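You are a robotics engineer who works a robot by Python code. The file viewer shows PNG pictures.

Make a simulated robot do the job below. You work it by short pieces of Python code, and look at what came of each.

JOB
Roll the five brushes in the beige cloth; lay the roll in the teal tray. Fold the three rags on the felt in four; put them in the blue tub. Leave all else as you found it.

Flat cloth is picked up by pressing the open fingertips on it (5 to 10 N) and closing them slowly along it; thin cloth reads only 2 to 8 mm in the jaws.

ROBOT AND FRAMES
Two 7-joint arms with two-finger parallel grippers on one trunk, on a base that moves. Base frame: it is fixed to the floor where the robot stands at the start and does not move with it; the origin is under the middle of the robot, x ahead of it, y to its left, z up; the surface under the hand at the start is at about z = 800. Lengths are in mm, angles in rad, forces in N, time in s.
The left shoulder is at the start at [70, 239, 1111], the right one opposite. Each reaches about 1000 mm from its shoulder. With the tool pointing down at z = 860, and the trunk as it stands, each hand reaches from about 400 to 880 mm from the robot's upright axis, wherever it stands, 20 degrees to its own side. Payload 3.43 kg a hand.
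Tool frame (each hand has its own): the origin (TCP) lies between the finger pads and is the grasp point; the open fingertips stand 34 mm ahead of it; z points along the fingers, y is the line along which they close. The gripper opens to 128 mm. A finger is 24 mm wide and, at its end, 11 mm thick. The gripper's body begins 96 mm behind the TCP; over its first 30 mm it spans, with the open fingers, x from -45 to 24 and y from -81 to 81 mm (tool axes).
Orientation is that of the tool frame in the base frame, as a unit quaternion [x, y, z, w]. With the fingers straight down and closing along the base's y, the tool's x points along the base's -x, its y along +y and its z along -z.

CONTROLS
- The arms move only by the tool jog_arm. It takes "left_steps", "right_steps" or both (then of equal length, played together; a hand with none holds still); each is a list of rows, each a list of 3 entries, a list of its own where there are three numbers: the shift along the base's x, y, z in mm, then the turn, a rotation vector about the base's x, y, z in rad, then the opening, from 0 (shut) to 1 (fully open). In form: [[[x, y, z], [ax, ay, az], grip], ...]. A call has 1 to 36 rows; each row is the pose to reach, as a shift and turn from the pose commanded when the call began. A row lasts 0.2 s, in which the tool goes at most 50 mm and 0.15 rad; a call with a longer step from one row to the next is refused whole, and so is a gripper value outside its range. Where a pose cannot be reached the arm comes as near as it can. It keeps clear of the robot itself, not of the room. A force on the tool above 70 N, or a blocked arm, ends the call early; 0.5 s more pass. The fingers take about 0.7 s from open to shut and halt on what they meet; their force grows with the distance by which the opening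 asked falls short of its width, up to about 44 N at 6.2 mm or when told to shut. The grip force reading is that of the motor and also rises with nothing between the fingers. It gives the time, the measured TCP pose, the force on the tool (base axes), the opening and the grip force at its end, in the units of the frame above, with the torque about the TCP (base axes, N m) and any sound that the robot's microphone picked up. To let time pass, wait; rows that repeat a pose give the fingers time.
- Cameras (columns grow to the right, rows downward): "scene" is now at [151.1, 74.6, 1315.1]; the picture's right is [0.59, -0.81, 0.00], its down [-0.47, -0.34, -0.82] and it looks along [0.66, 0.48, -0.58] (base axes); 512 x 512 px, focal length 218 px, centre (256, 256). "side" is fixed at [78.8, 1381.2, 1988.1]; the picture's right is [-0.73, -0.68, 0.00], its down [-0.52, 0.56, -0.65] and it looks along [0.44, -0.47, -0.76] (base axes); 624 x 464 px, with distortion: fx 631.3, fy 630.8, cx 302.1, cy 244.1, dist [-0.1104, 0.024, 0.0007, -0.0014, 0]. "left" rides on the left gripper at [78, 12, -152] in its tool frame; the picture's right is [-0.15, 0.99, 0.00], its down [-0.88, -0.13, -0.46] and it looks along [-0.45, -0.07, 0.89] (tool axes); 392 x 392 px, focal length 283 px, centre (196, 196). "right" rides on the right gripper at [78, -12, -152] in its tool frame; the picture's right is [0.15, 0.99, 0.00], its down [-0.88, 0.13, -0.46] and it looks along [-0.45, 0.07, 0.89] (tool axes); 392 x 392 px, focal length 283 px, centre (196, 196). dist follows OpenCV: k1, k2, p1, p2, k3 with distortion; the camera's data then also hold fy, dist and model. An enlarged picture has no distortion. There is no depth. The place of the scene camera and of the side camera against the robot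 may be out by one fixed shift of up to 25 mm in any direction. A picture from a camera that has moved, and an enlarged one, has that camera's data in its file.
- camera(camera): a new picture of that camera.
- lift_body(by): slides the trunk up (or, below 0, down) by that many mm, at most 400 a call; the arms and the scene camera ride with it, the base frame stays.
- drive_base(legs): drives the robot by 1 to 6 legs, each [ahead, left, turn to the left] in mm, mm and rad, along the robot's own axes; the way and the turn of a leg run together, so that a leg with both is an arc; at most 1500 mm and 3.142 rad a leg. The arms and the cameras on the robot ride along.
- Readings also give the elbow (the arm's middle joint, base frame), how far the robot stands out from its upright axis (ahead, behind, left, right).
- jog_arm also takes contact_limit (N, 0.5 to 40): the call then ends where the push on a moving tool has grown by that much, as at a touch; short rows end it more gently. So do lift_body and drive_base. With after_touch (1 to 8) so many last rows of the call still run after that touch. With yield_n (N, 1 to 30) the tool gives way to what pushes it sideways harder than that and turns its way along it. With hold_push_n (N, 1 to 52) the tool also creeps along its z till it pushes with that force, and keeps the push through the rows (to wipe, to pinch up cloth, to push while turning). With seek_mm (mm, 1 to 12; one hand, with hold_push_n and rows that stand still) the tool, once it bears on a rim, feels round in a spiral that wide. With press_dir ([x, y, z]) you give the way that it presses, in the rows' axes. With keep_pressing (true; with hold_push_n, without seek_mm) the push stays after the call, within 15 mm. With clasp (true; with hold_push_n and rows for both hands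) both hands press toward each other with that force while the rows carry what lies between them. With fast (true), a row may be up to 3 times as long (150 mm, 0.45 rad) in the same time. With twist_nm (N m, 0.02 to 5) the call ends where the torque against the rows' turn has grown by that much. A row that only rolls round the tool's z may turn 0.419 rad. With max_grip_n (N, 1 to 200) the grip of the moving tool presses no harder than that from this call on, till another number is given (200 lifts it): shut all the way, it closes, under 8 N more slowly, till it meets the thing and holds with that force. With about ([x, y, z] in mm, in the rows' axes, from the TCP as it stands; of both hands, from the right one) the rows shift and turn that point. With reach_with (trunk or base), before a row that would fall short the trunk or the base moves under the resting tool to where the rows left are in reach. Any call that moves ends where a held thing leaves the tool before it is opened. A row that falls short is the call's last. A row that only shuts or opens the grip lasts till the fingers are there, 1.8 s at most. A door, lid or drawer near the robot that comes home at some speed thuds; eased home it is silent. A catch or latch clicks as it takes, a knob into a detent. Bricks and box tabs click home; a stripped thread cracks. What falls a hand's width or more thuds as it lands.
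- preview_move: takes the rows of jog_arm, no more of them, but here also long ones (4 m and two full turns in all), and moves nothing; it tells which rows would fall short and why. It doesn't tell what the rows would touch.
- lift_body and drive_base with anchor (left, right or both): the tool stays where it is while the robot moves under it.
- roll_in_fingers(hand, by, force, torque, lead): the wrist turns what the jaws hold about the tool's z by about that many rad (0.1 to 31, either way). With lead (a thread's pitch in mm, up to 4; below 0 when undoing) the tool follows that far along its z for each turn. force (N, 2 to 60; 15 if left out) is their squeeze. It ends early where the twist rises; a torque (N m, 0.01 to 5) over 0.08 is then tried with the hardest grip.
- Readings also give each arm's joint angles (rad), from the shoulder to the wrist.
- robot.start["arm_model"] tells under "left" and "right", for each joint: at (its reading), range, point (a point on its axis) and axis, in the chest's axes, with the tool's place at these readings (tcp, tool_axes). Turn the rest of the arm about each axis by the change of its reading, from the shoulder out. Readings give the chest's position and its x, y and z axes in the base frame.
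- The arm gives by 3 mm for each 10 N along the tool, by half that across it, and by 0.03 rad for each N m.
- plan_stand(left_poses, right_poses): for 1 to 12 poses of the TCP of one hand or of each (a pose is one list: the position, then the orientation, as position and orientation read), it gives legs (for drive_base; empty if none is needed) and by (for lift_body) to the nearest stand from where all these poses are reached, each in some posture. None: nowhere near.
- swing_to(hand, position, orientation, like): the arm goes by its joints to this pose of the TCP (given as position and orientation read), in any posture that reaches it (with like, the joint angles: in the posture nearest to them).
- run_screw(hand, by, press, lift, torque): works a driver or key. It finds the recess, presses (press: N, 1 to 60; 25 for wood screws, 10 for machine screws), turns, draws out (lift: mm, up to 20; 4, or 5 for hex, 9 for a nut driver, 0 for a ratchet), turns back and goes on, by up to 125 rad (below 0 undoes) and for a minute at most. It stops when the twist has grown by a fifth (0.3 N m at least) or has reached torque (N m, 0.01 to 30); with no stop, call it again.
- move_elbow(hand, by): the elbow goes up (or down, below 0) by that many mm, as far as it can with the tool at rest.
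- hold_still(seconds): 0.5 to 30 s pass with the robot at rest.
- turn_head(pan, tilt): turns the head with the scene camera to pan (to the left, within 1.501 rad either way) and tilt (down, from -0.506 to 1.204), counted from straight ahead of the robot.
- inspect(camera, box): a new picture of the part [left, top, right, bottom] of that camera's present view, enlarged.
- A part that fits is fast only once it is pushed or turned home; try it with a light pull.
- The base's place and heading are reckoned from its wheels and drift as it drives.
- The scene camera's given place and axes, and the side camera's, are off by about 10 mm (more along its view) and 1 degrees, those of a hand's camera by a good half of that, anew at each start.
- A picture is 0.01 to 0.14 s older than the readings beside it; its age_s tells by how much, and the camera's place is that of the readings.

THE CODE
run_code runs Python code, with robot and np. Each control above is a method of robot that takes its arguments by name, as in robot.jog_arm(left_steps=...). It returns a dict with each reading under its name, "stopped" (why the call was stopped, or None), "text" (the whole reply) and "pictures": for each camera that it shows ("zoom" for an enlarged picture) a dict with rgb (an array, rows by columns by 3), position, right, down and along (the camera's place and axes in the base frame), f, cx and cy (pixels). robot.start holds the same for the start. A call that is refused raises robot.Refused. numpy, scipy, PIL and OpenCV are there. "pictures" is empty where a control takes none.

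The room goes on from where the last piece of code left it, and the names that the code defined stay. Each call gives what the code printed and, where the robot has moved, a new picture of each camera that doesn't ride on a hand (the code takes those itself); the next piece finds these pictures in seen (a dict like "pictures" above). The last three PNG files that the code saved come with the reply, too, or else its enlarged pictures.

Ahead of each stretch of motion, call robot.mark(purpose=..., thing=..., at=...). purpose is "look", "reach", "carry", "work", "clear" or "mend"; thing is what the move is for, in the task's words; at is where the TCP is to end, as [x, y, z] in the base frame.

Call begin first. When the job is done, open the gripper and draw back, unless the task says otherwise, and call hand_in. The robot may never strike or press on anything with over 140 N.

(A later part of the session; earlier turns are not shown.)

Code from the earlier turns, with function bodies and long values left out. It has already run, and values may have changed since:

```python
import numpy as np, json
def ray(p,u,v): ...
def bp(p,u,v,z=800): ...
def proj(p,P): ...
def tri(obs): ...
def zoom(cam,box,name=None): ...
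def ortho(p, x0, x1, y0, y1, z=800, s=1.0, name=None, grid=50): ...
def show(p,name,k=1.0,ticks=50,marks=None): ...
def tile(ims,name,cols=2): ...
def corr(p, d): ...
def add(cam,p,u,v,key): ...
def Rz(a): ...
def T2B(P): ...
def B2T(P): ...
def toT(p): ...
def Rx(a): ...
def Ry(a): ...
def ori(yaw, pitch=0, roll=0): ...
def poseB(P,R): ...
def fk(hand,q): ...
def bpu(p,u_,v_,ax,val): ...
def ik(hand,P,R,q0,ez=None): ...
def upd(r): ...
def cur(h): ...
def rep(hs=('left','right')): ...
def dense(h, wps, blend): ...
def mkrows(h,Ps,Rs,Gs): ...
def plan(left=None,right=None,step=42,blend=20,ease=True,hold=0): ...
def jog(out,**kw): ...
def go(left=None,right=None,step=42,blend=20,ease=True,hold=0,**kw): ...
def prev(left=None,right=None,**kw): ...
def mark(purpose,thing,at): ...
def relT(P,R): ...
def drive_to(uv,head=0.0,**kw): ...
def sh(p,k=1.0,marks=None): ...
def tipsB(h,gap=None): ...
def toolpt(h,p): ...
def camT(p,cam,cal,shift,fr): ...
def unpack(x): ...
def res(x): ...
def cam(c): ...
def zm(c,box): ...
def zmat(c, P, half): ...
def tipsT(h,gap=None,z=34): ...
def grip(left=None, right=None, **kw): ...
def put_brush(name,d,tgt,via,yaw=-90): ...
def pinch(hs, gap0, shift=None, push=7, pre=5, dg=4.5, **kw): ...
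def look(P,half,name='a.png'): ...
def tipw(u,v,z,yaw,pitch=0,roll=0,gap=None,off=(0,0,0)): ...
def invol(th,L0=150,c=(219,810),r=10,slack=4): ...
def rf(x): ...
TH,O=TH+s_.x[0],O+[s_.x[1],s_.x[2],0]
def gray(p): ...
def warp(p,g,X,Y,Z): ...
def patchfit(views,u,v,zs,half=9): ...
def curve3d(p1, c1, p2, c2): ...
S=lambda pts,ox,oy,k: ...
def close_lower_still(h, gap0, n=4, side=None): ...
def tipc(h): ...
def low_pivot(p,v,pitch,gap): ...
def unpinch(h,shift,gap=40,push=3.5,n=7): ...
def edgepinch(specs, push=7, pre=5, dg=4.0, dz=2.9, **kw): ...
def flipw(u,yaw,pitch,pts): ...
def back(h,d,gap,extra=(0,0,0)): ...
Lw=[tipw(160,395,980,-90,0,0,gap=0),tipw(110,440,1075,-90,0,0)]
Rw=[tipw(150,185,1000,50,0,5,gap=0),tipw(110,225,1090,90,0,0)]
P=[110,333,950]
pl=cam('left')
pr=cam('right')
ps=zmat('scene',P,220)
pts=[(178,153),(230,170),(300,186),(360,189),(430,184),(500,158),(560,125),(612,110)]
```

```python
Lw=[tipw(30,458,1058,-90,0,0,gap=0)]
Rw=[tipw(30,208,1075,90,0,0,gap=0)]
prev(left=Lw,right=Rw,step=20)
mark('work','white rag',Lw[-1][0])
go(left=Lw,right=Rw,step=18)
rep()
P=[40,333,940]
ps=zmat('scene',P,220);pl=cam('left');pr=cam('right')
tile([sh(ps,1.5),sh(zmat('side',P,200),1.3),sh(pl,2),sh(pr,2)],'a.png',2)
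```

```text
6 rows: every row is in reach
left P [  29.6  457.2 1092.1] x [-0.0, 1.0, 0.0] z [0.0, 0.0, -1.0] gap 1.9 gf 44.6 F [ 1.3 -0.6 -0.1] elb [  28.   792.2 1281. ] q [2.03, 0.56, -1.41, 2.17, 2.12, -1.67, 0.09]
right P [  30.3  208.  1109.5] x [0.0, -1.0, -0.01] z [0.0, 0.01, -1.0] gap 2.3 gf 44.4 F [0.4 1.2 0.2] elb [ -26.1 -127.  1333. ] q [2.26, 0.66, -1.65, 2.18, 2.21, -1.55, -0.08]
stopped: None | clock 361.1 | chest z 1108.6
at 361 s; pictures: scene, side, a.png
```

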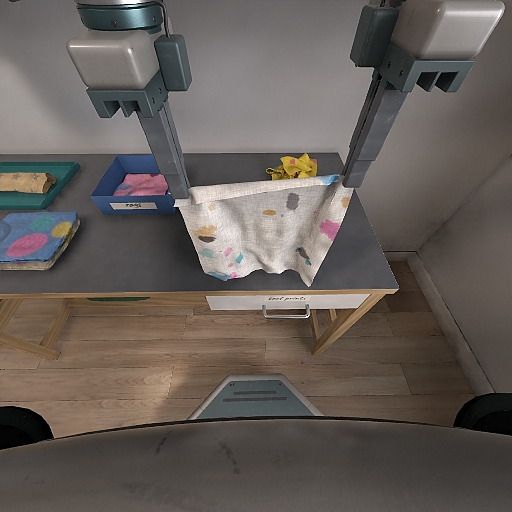

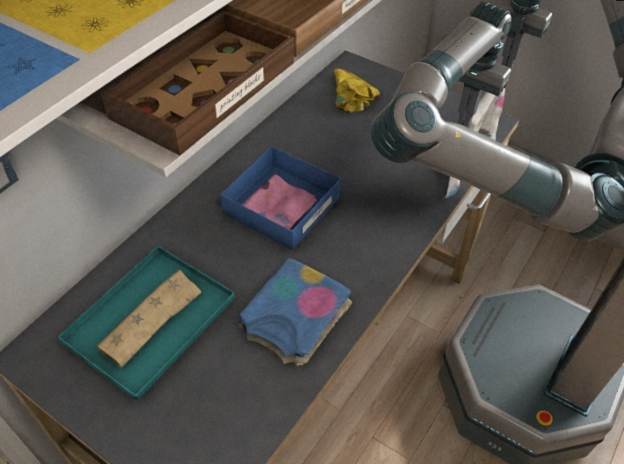

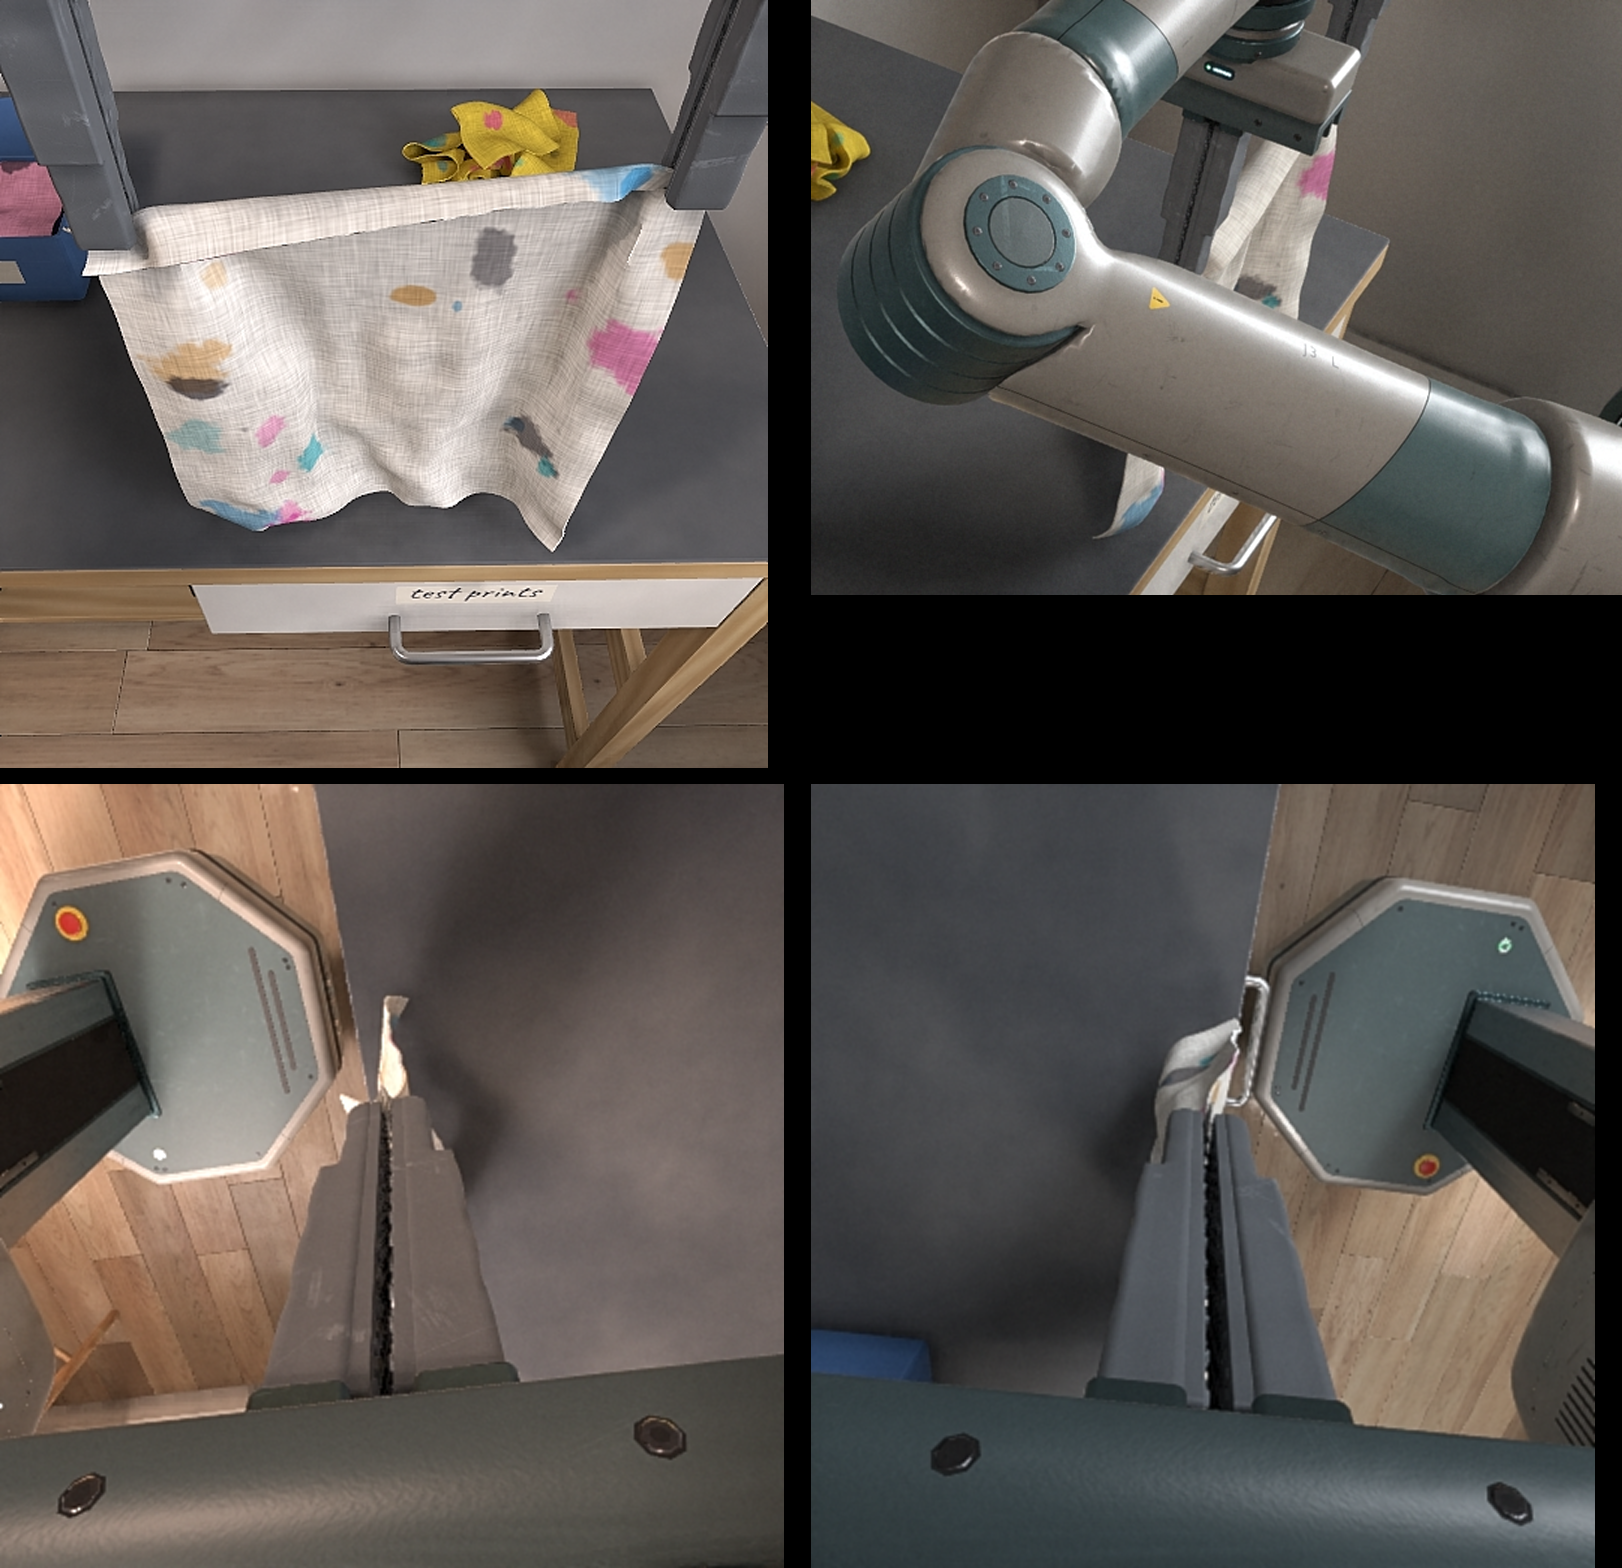

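```python
def zl(v,yaw,pts): return [tipw(u,v,z,yaw,p,0,gap=0) for u,z,p in pts]
Rw=zl(209,90,[(62,1054,-3),(110,1030,-7),(170,1000,-12),(243,935,-18),(292,876,-18)])
Lw=zl(457,-90,[(62,1037,-3),(110,1013,-7),(170,983,-12),(238,920,-18),(281,862,-18)])
prev(left=Lw,right=Rw,step=24)
mark('work','white rag',Lw[-1][0])
go(left=Lw,right=Rw,step=24)
rep()
P=[170,333,810]
ps=zmat('scene',P,220);pl=cam('left');pr=cam('right')
tile([sh(ps,1.5),ortho(ps,10,330,160,500,801,2.3,None,20),sh(pl,2),sh(pr,2)],'a.png',2)
```

```text
15 rows: every row is in reach
left P [270.1 457.3 894.1] x [0.0, 1.0, 0.0] z [0.31, 0.0, -0.95] gap 1.9 gf 43.7 F [ 0.5 -0.6  1.1] elb [  76.8  774.1 1147. ] q [1.68, 0.52, -1.68, 1.85, 1.33, -1.42, -0.22]
right P [281.1 209.  907.8] x [-0.0, -1.0, 0.0] z [0.31, -0.0, -0.95] gap 2.7 gf 43.6 F [-1.1  0.4  0.7] elb [  62.2  -88.7 1207. ] q [1.86, 0.56, -1.91, 1.84, 1.45, -1.25, -0.26]
stopped: None | clock 366.5 | chest z 1107.7
at 366 s; pictures: scene, side, a.png
```

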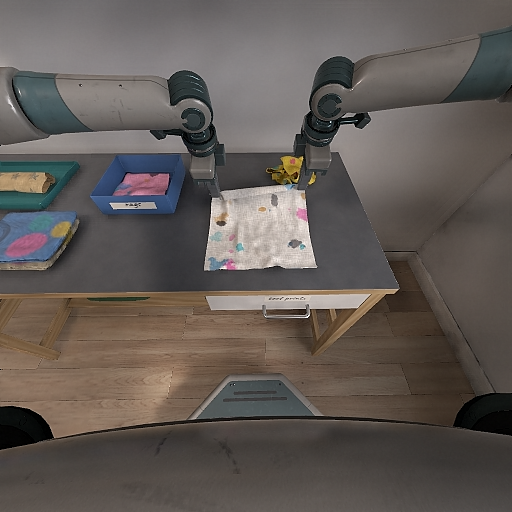

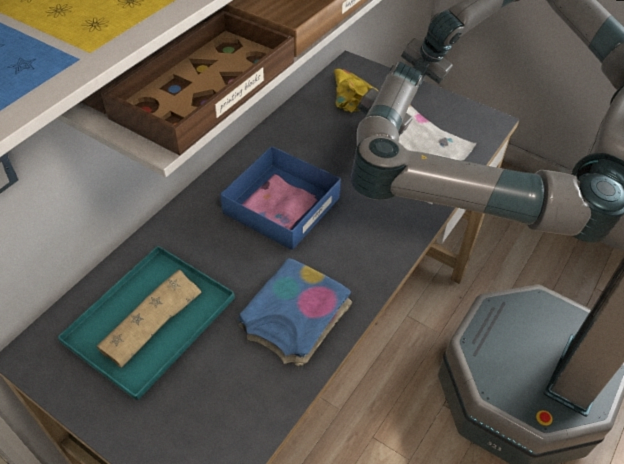

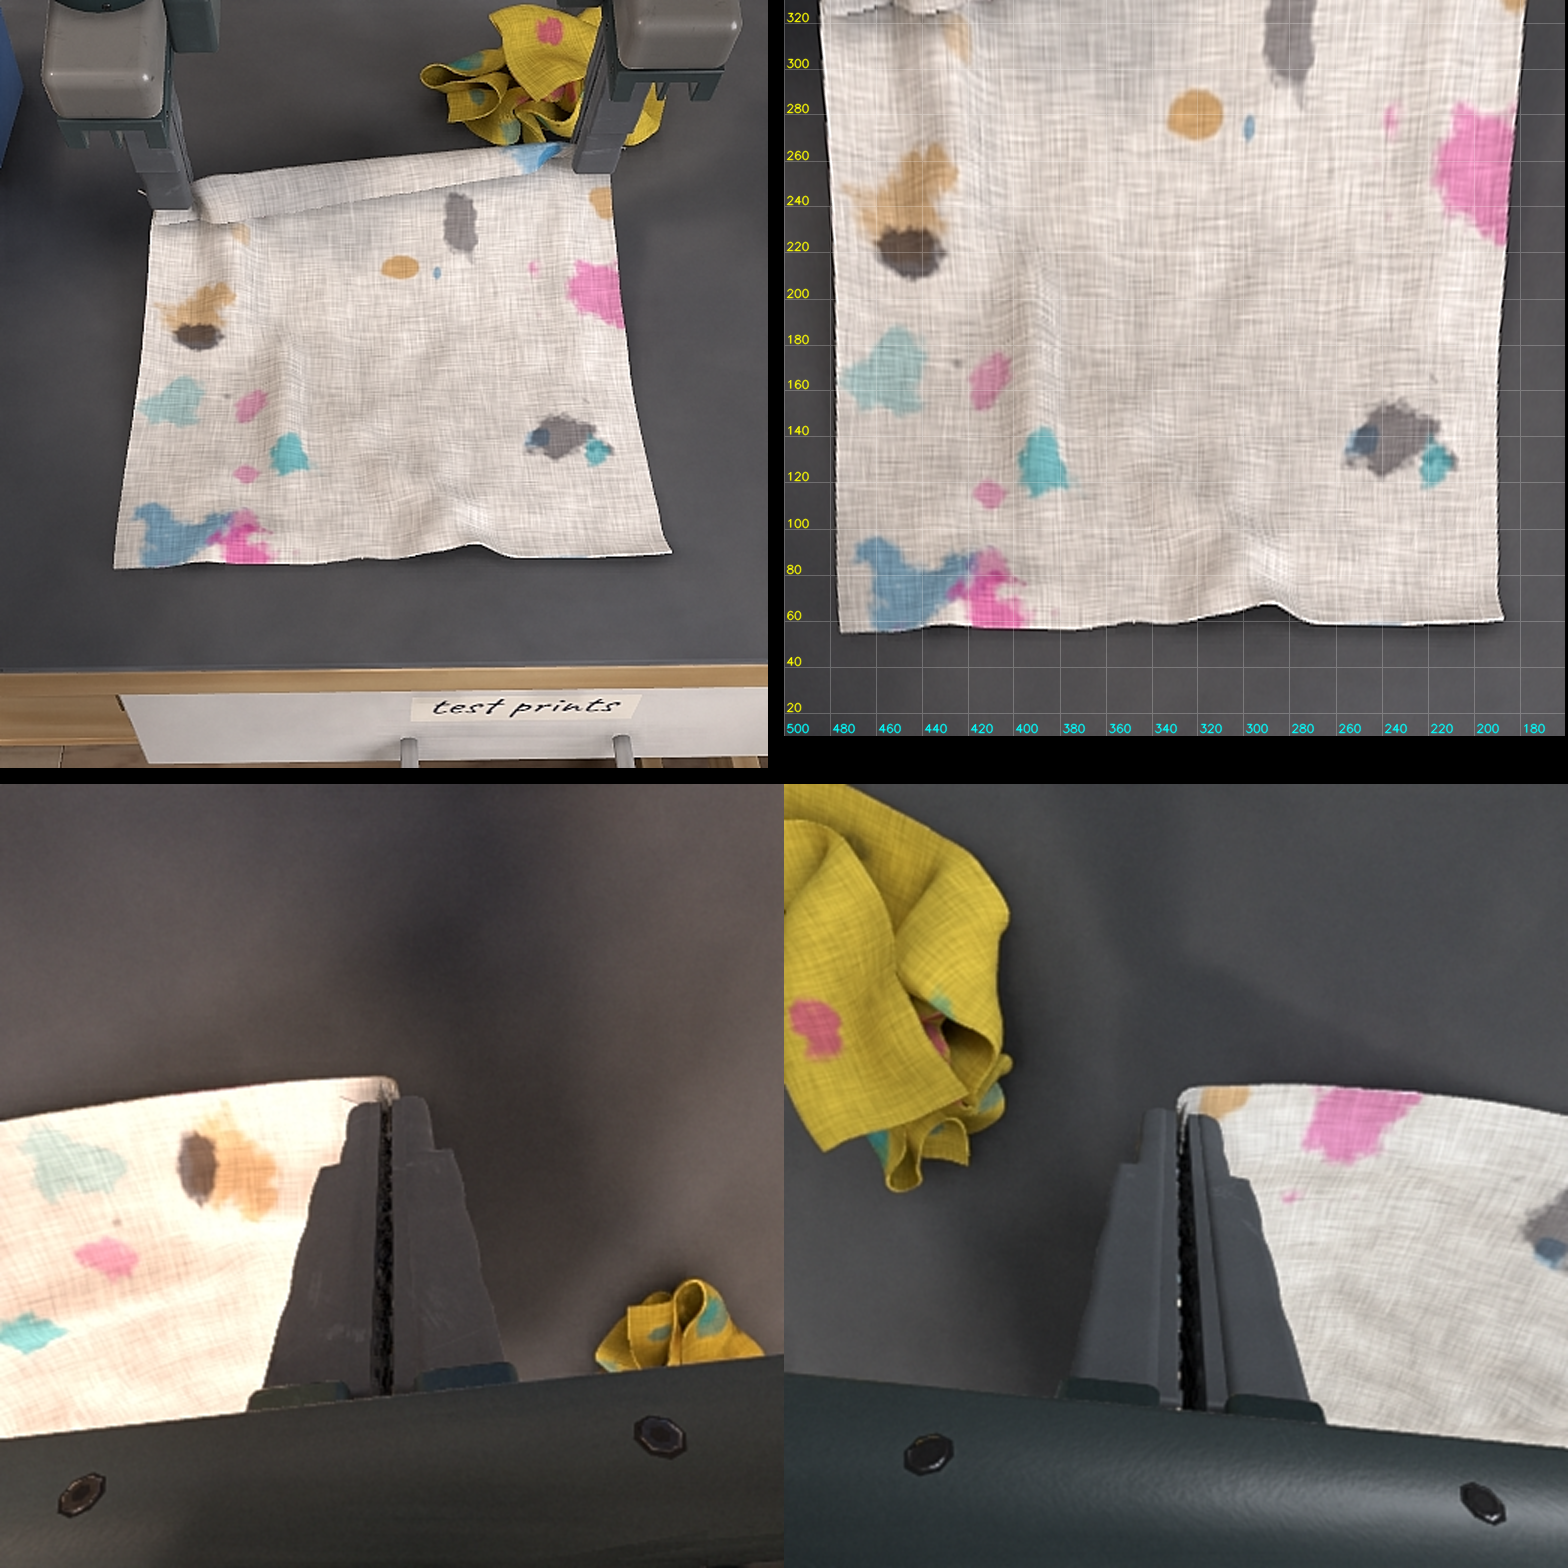

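```python
Rw=zl(208,90,[(230,900,-14),(170,893,-9),(120,853,-4),(90,820,0)])
Lw=zl(457,-90,[(226,885,-14),(172,878,-9),(128,845,-4),(104,818,0)])
prev(left=Lw,right=Rw,step=22)
mark('work','white rag',Lw[-1][0])
go(left=Lw,right=Rw,step=22)
rep()
P=[130,333,810]
ps=zmat('scene',P,190);pl=cam('left');pr=cam('right')
tile([sh(ps,1.5),ortho(ps,10,250,160,500,803,2.3,None,20),ortho(pl,30,230,340,540,803,3.9,None,10),ortho(pr,30,230,130,330,803,3.9,None,10)],'a.png',2)
```

```text
12 rows: every row is in reach
left P [104.4 457.  852.5] x [0.0, 1.0, -0.0] z [0.0, -0.0, -1.0] gap 1.9 gf 44.0 F [1.2 0.2 0.5] elb [  68.8  793.7 1122. ] q [1.61, 0.56, -1.68, 2.15, 1.55, -1.48, 0.0]
right P [ 89.8 208.3 854.2] x [-0.0, -1.0, 0.0] z [0.0, 0.0, -1.0] gap 2.3 gf 43.9 F [0.5 0.9 0. ] elb [  52.1 -113.4 1189. ] q [1.82, 0.63, -1.94, 2.23, 1.6, -1.28, 0.0]
stopped: None | clock 369.6 | chest z 1109.1
at 370 s; pictures: scene, side, a.png
```

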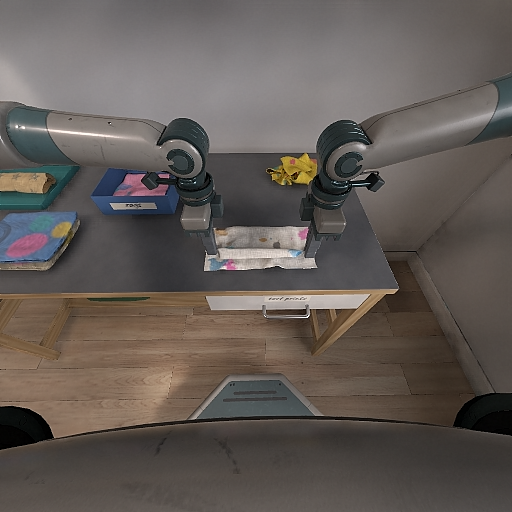

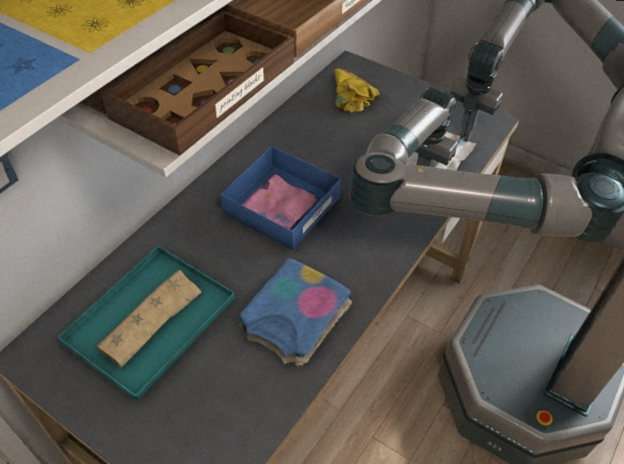

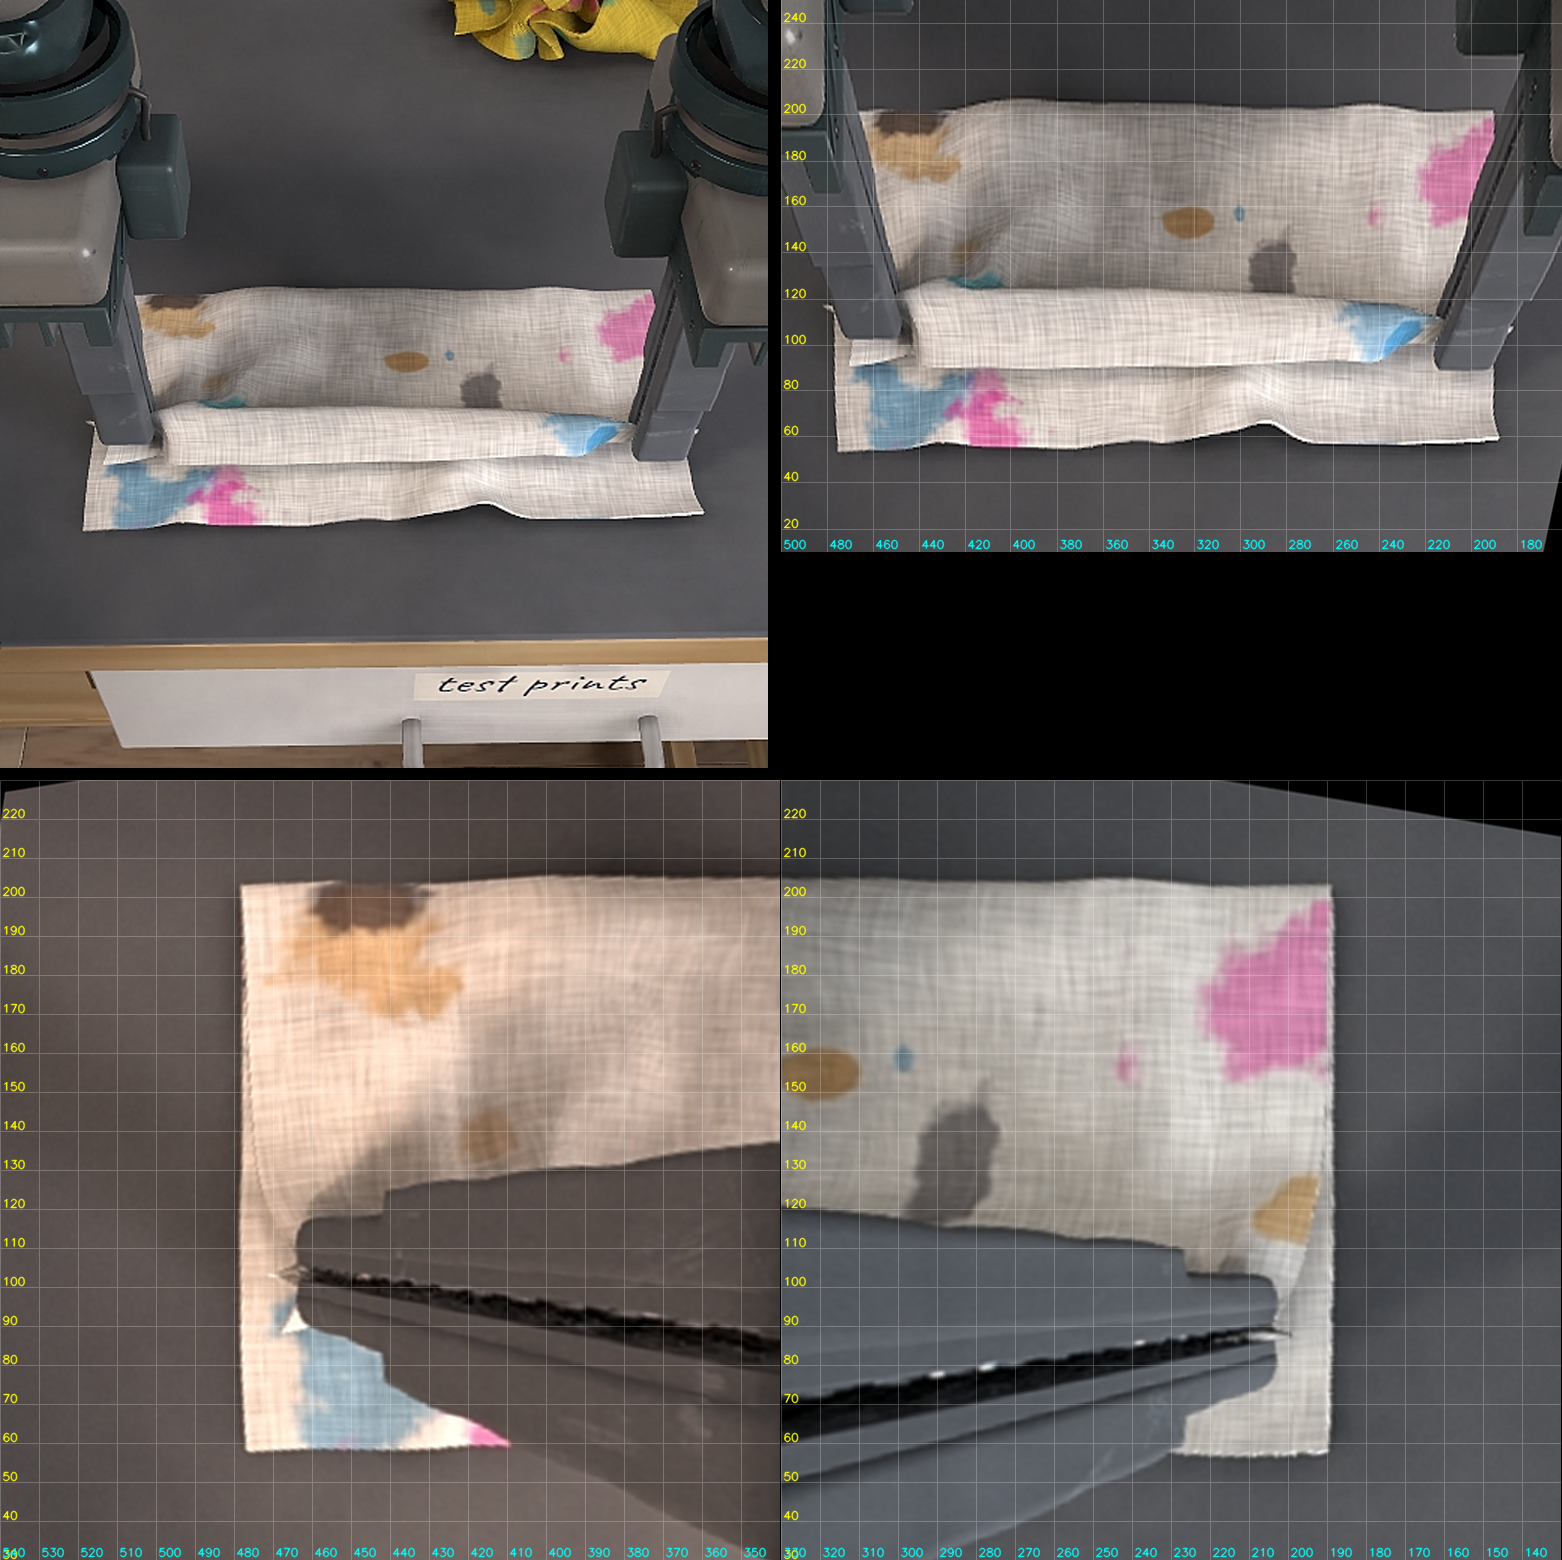

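```python
Rw=zl(207,90,[(88,807,0)]);Lw=zl(458,-90,[(103,806,0)])
mark('work','white rag',Lw[-1][0])
go(left=Lw,right=Rw,step=8)
mark('clear','white rag',[84,458,838])
unpinch('left',[-20,0,0],gap=42)
s=Rz(TH)@np.array([-18.,0,0])
jog({'right_steps':[[[float(x) for x in s*i/4],[0,0,0],(2+36*i/4)/128] for i in (1,2,3,4,4)]})
rep()
ps=zmat('scene',P,190);pl=cam('left');pr=cam('right')
tile([sh(ps,1.5),ortho(ps,10,250,160,500,803,2.3,None,20),ortho(pl,30,230,340,540,803,3.9,None,10),ortho(pr,30,230,130,330,803,3.9,None,10)],'a.png',2)
```

```text
left P [ 82.9 457.7 837. ] x [-0.0, 1.0, 0.0] z [0.0, 0.0, -1.0] gap 41.4 gf 0.1 F [2.4 0.4 2.2] elb [  68.8  793.7 1111. ] q [1.59, 0.56, -1.7, 2.21, 1.5, -1.47, 0.07]
right P [ 69.8 206.9 840.9] x [0.01, -1.0, 0.0] z [0.0, 0.0, -1.0] gap 38.4 gf 0.1 F [0.5 0.1 0. ] elb [  52.8 -115.5 1179. ] q [1.8, 0.63, -1.95, 2.29, 1.55, -1.27, 0.06]
stopped: None | clock 374.9 | chest z 1109.2
at 375 s; pictures: scene, side, a.png
```

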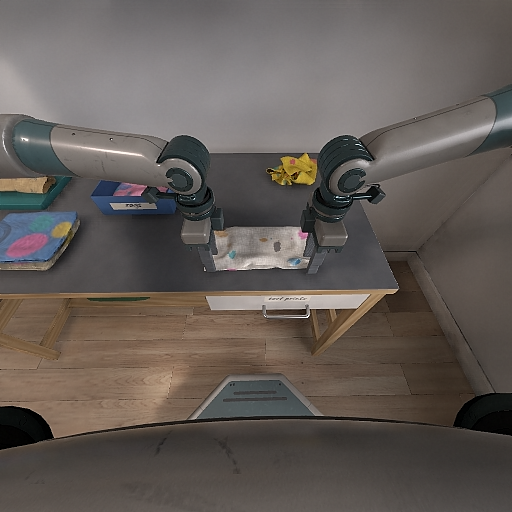

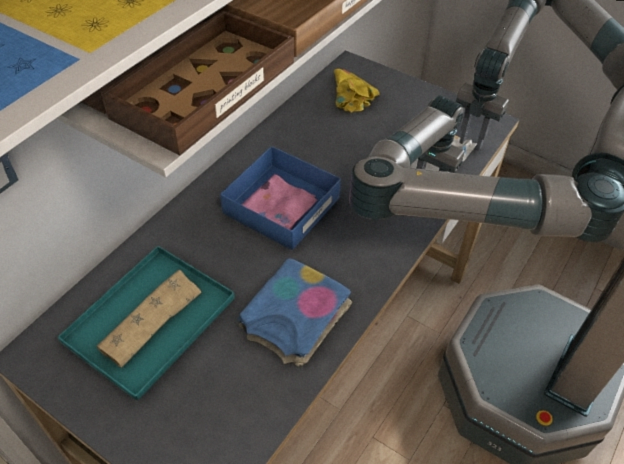

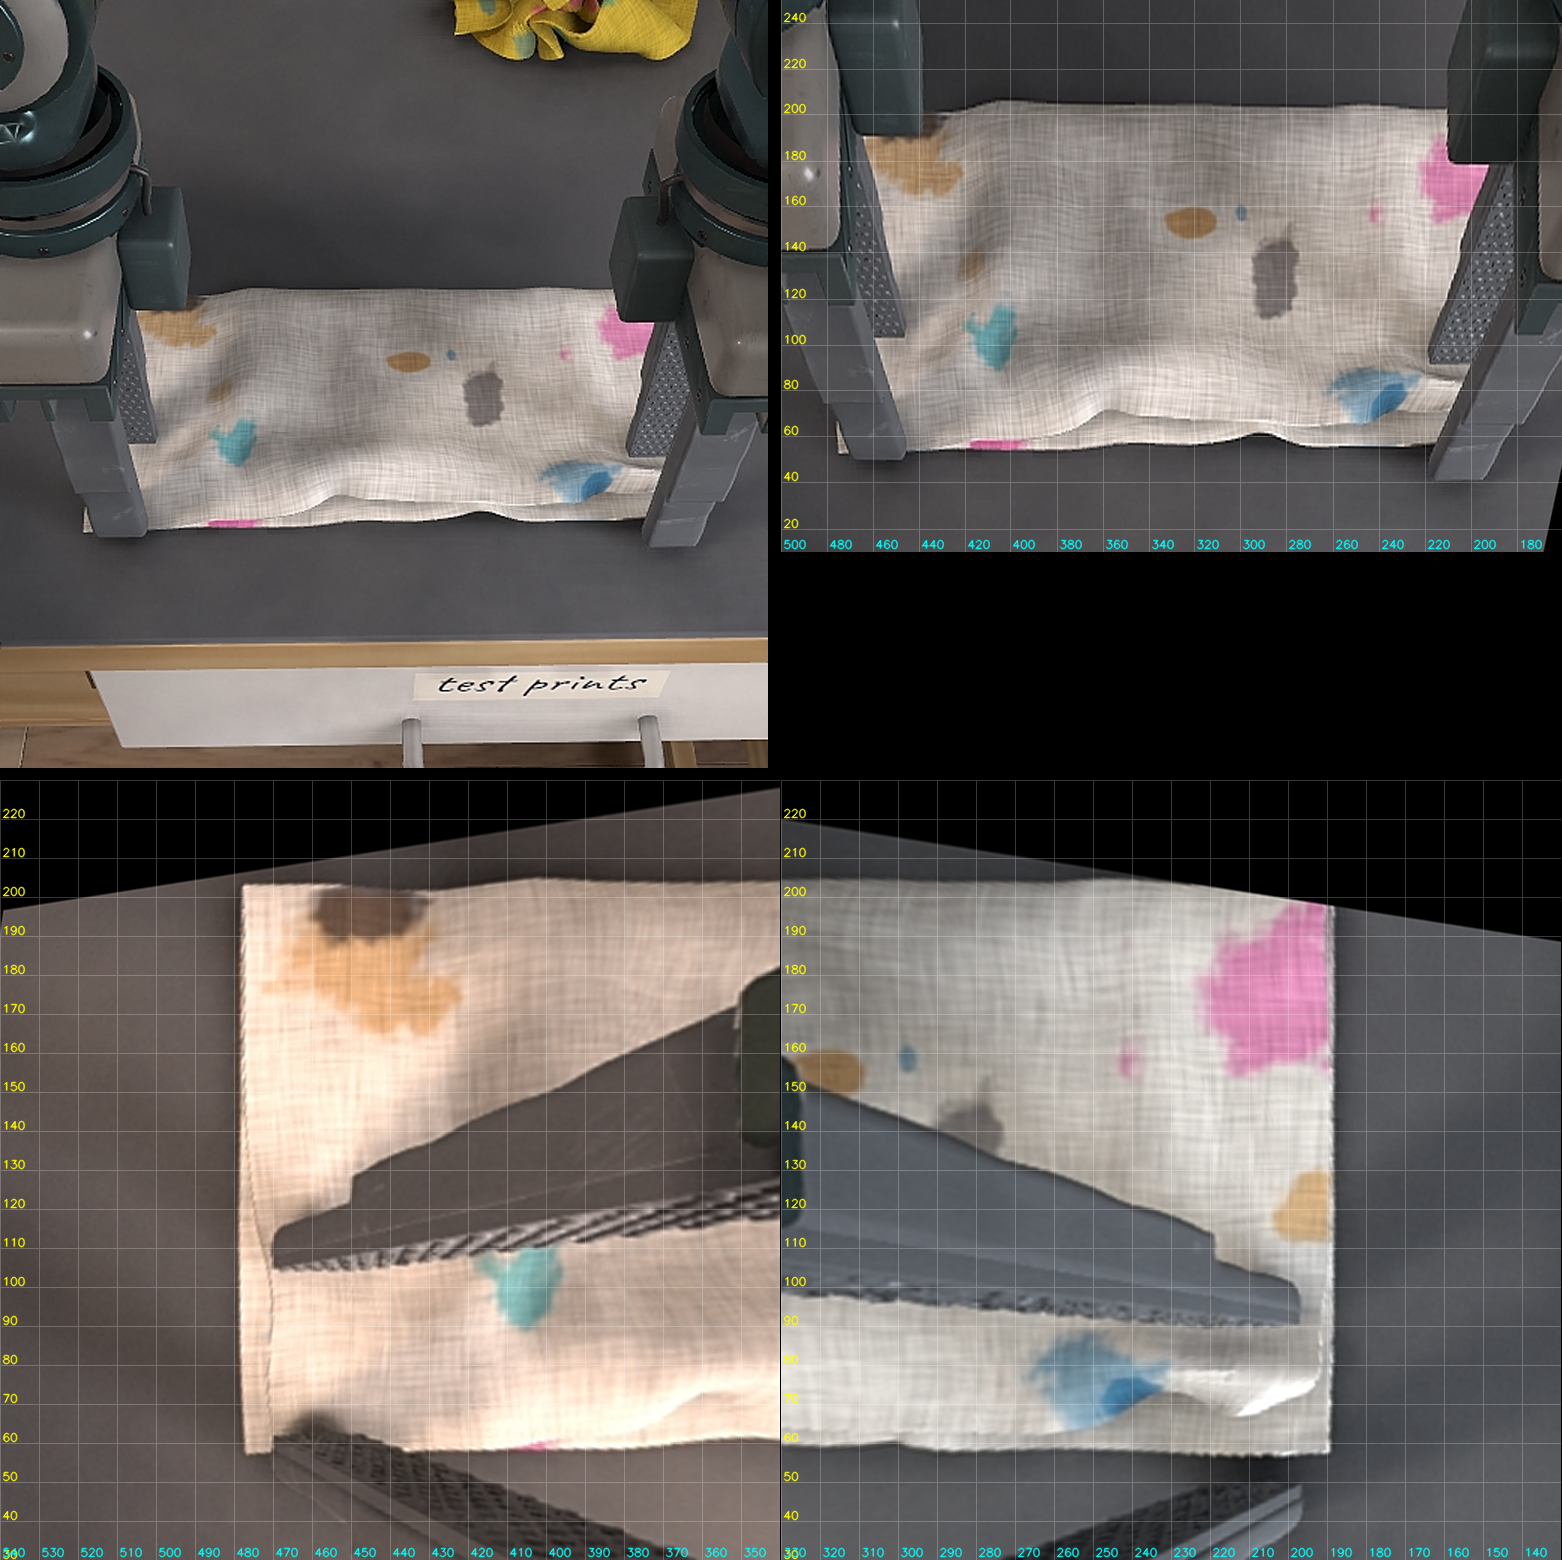

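```python
Lw=[tipw(83,458,835,-92,0,0,gap=41),tipw(125,420,875,-120,8),tipw(184,240,862,-180,13,3),tipw(184,206,828,-180,13,3.2)]
Rw=[tipw(44,206,805.5,90,0,0,gap=38),tipw(42,206,835,85,0,0,gap=40),tipw(60,205,850,40,0,2),tipw(76,206,845,0,0,3.2),tipw(76,206,822,0,0,3.2)]
prev(left=Lw,right=Rw,step=36,blend=8)
mark('reach','white rag',Rw[-1][0])
go(left=Lw,right=Rw,step=36,blend=8)
rep()
pl=cam('left');pr=cam('right');ps=zmat('scene',P,190)
tile([ortho(ps,10,250,160,500,803,2.3,None,20),sh(pr,2,tipsT('right')),ortho(pr,20,160,140,280,801,5.6,None,10),ortho(pl,110,250,140,280,801,5.6,None,10)],'a.png',2)
```

```text
18 rows: every row is in reach
left P [192.  204.4 860.5] x [0.97, 0.01, -0.23] z [-0.23, 0.06, -0.97] gap 41.4 gf 0.2 F [1.1 1.5 0. ] elb [ 112.1  505.  1095. ] q [1.54, -0.13, -1.56, 1.16, 1.74, -1.69, -1.85]
right P [ 75.9 203.4 856. ] x [-1.0, 0.0, 0.0] z [-0.0, 0.05, -1.0] gap 38.4 gf 0.1 F [ 0.1  0.9 -0.1] elb [  41.3 -129.9 1194. ] q [1.85, 0.67, -1.96, 2.28, 1.59, -1.22, 1.58]
stopped: None | clock 380.0 | chest z 1108.8
at 380 s; pictures: scene, side, a.png
```

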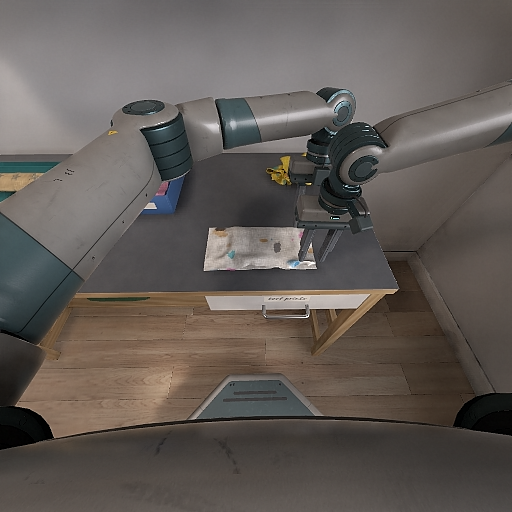

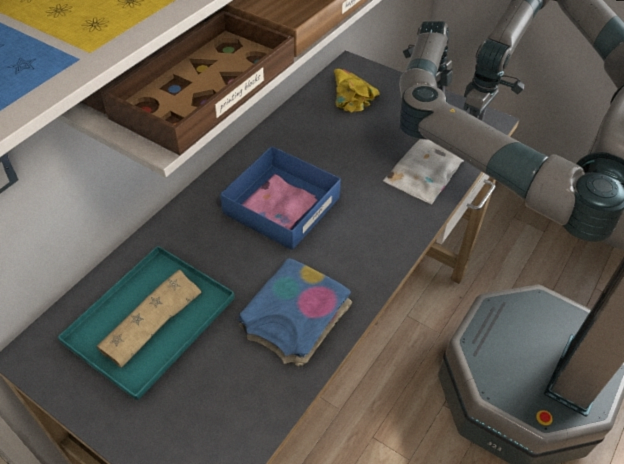

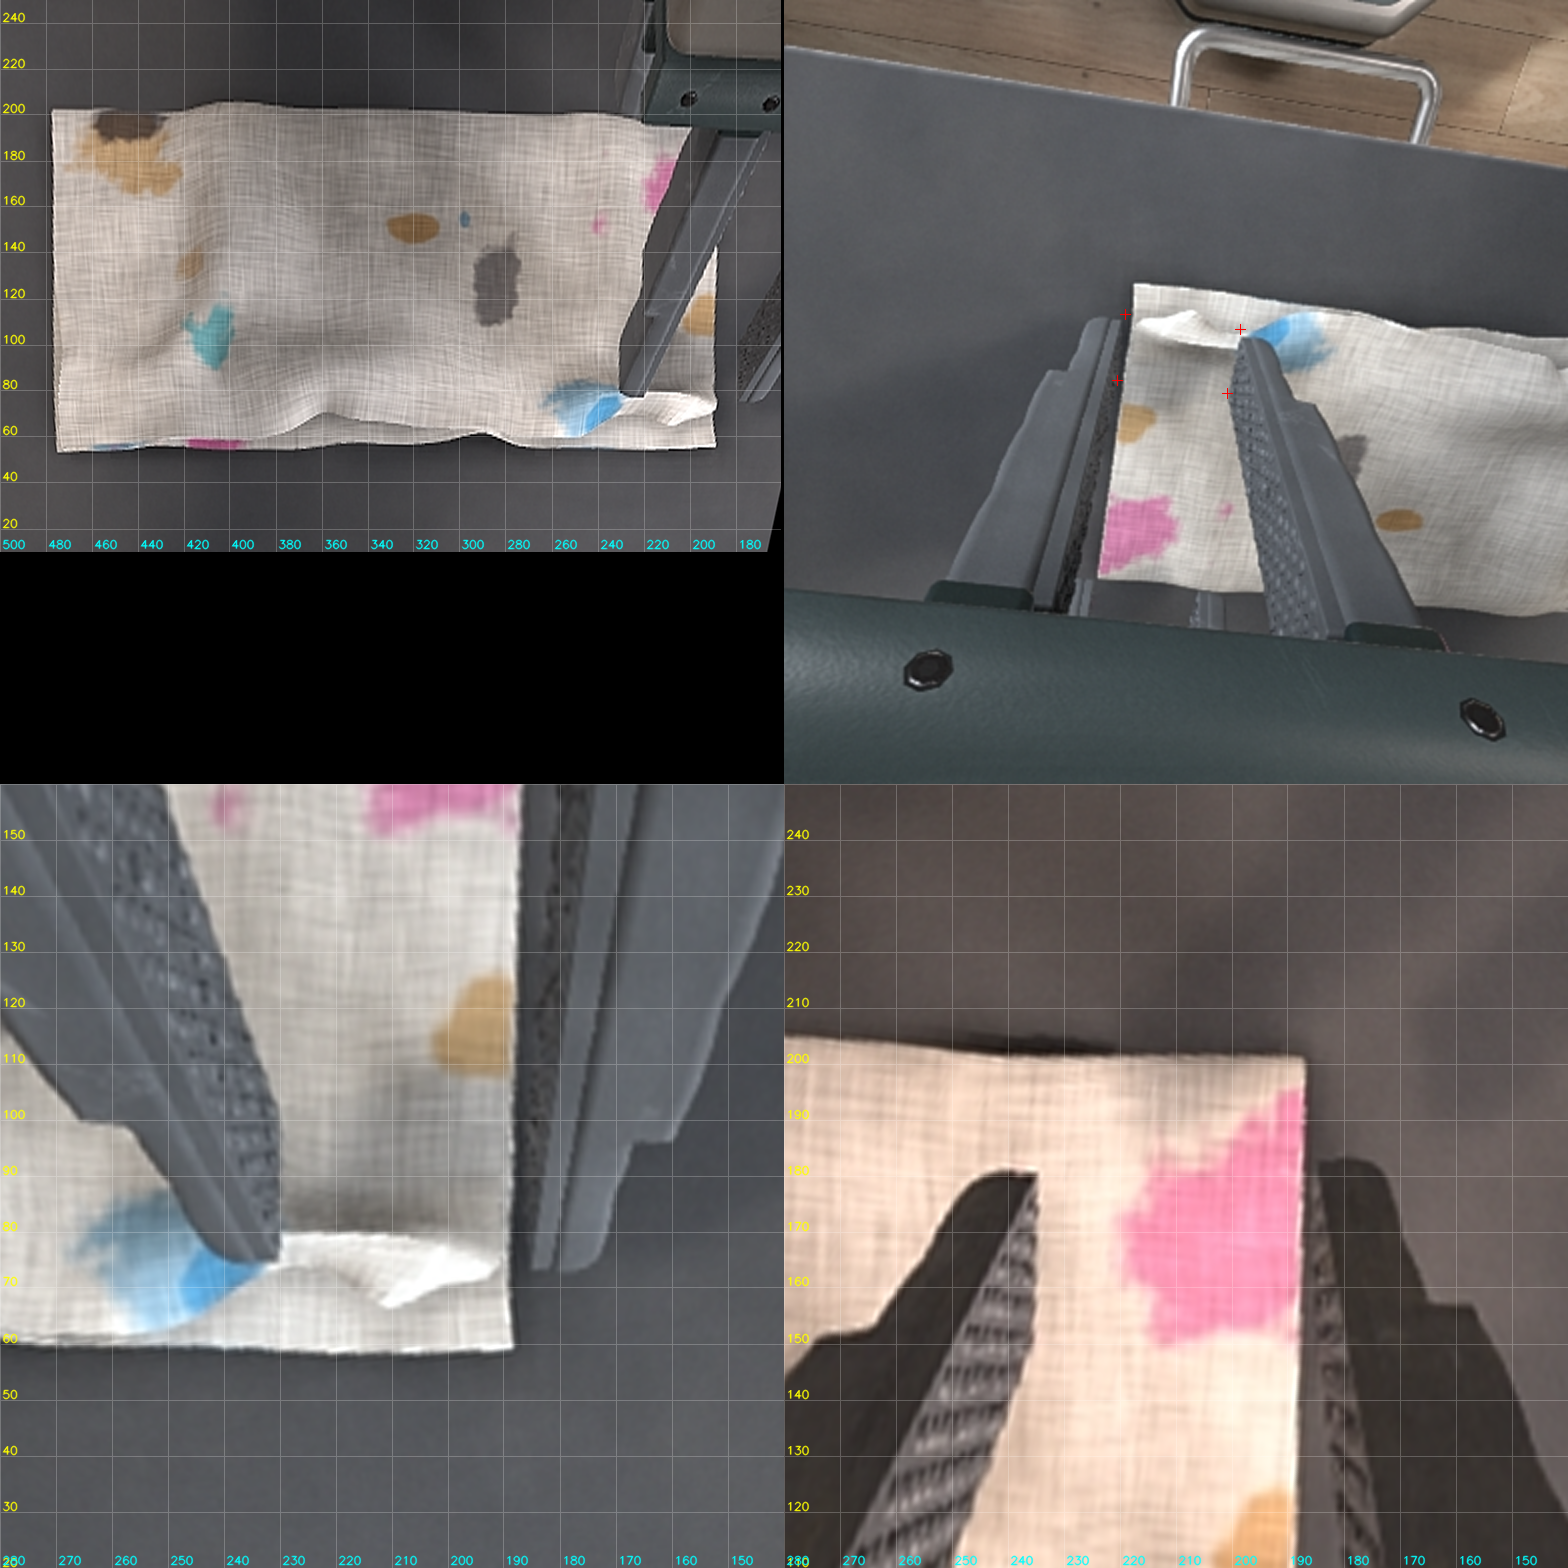

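```python
wl=tipw(185,204.5,807,-180,13,2.8,gap=41.4);wr=tipw(87,204.3,805,0,0,2.9,gap=38.4)
mark('work','white rag',wr[0])
go(left=[wl],right=[wr],step=12)
edgepinch({'right':(1,38.4),'left':(-1,41.4)},push=7,pre=4,dz=2.5)
rep()
pl=cam('left');pr=cam('right')
tile([sh(zmat('left',tipc('left')+[8,0,0],35),2),sh(zmat('right',tipc('right')+[-12,0,0],35),2),sh(pl,2),sh(zmat('scene',[120,225,810],100),1.5)],'a.png',2)
```

```text
left P [192.2 213.8 837.6] x [0.98, 0.04, -0.22] z [-0.22, 0.17, -0.96] gap 5.3 gf 10.7 F [ 0.7 -5.6  6.1] elb [ 108.   486.4 1086. ] q [1.52, -0.17, -1.61, 1.1, 1.7, -1.75, -1.85]
right P [ 87.8 213.2 835.4] x [-1.0, -0.0, -0.0] z [0.0, 0.18, -0.98] gap 3.0 gf 44.5 F [-0.5 -7.1  9.1] elb [  33.2 -148.8 1162. ] q [1.76, 0.72, -1.94, 2.25, 1.54, -1.11, 1.51]
stopped: None | clock 384.9 | chest z 1108.8
at 385 s; pictures: scene, side, a.png
```

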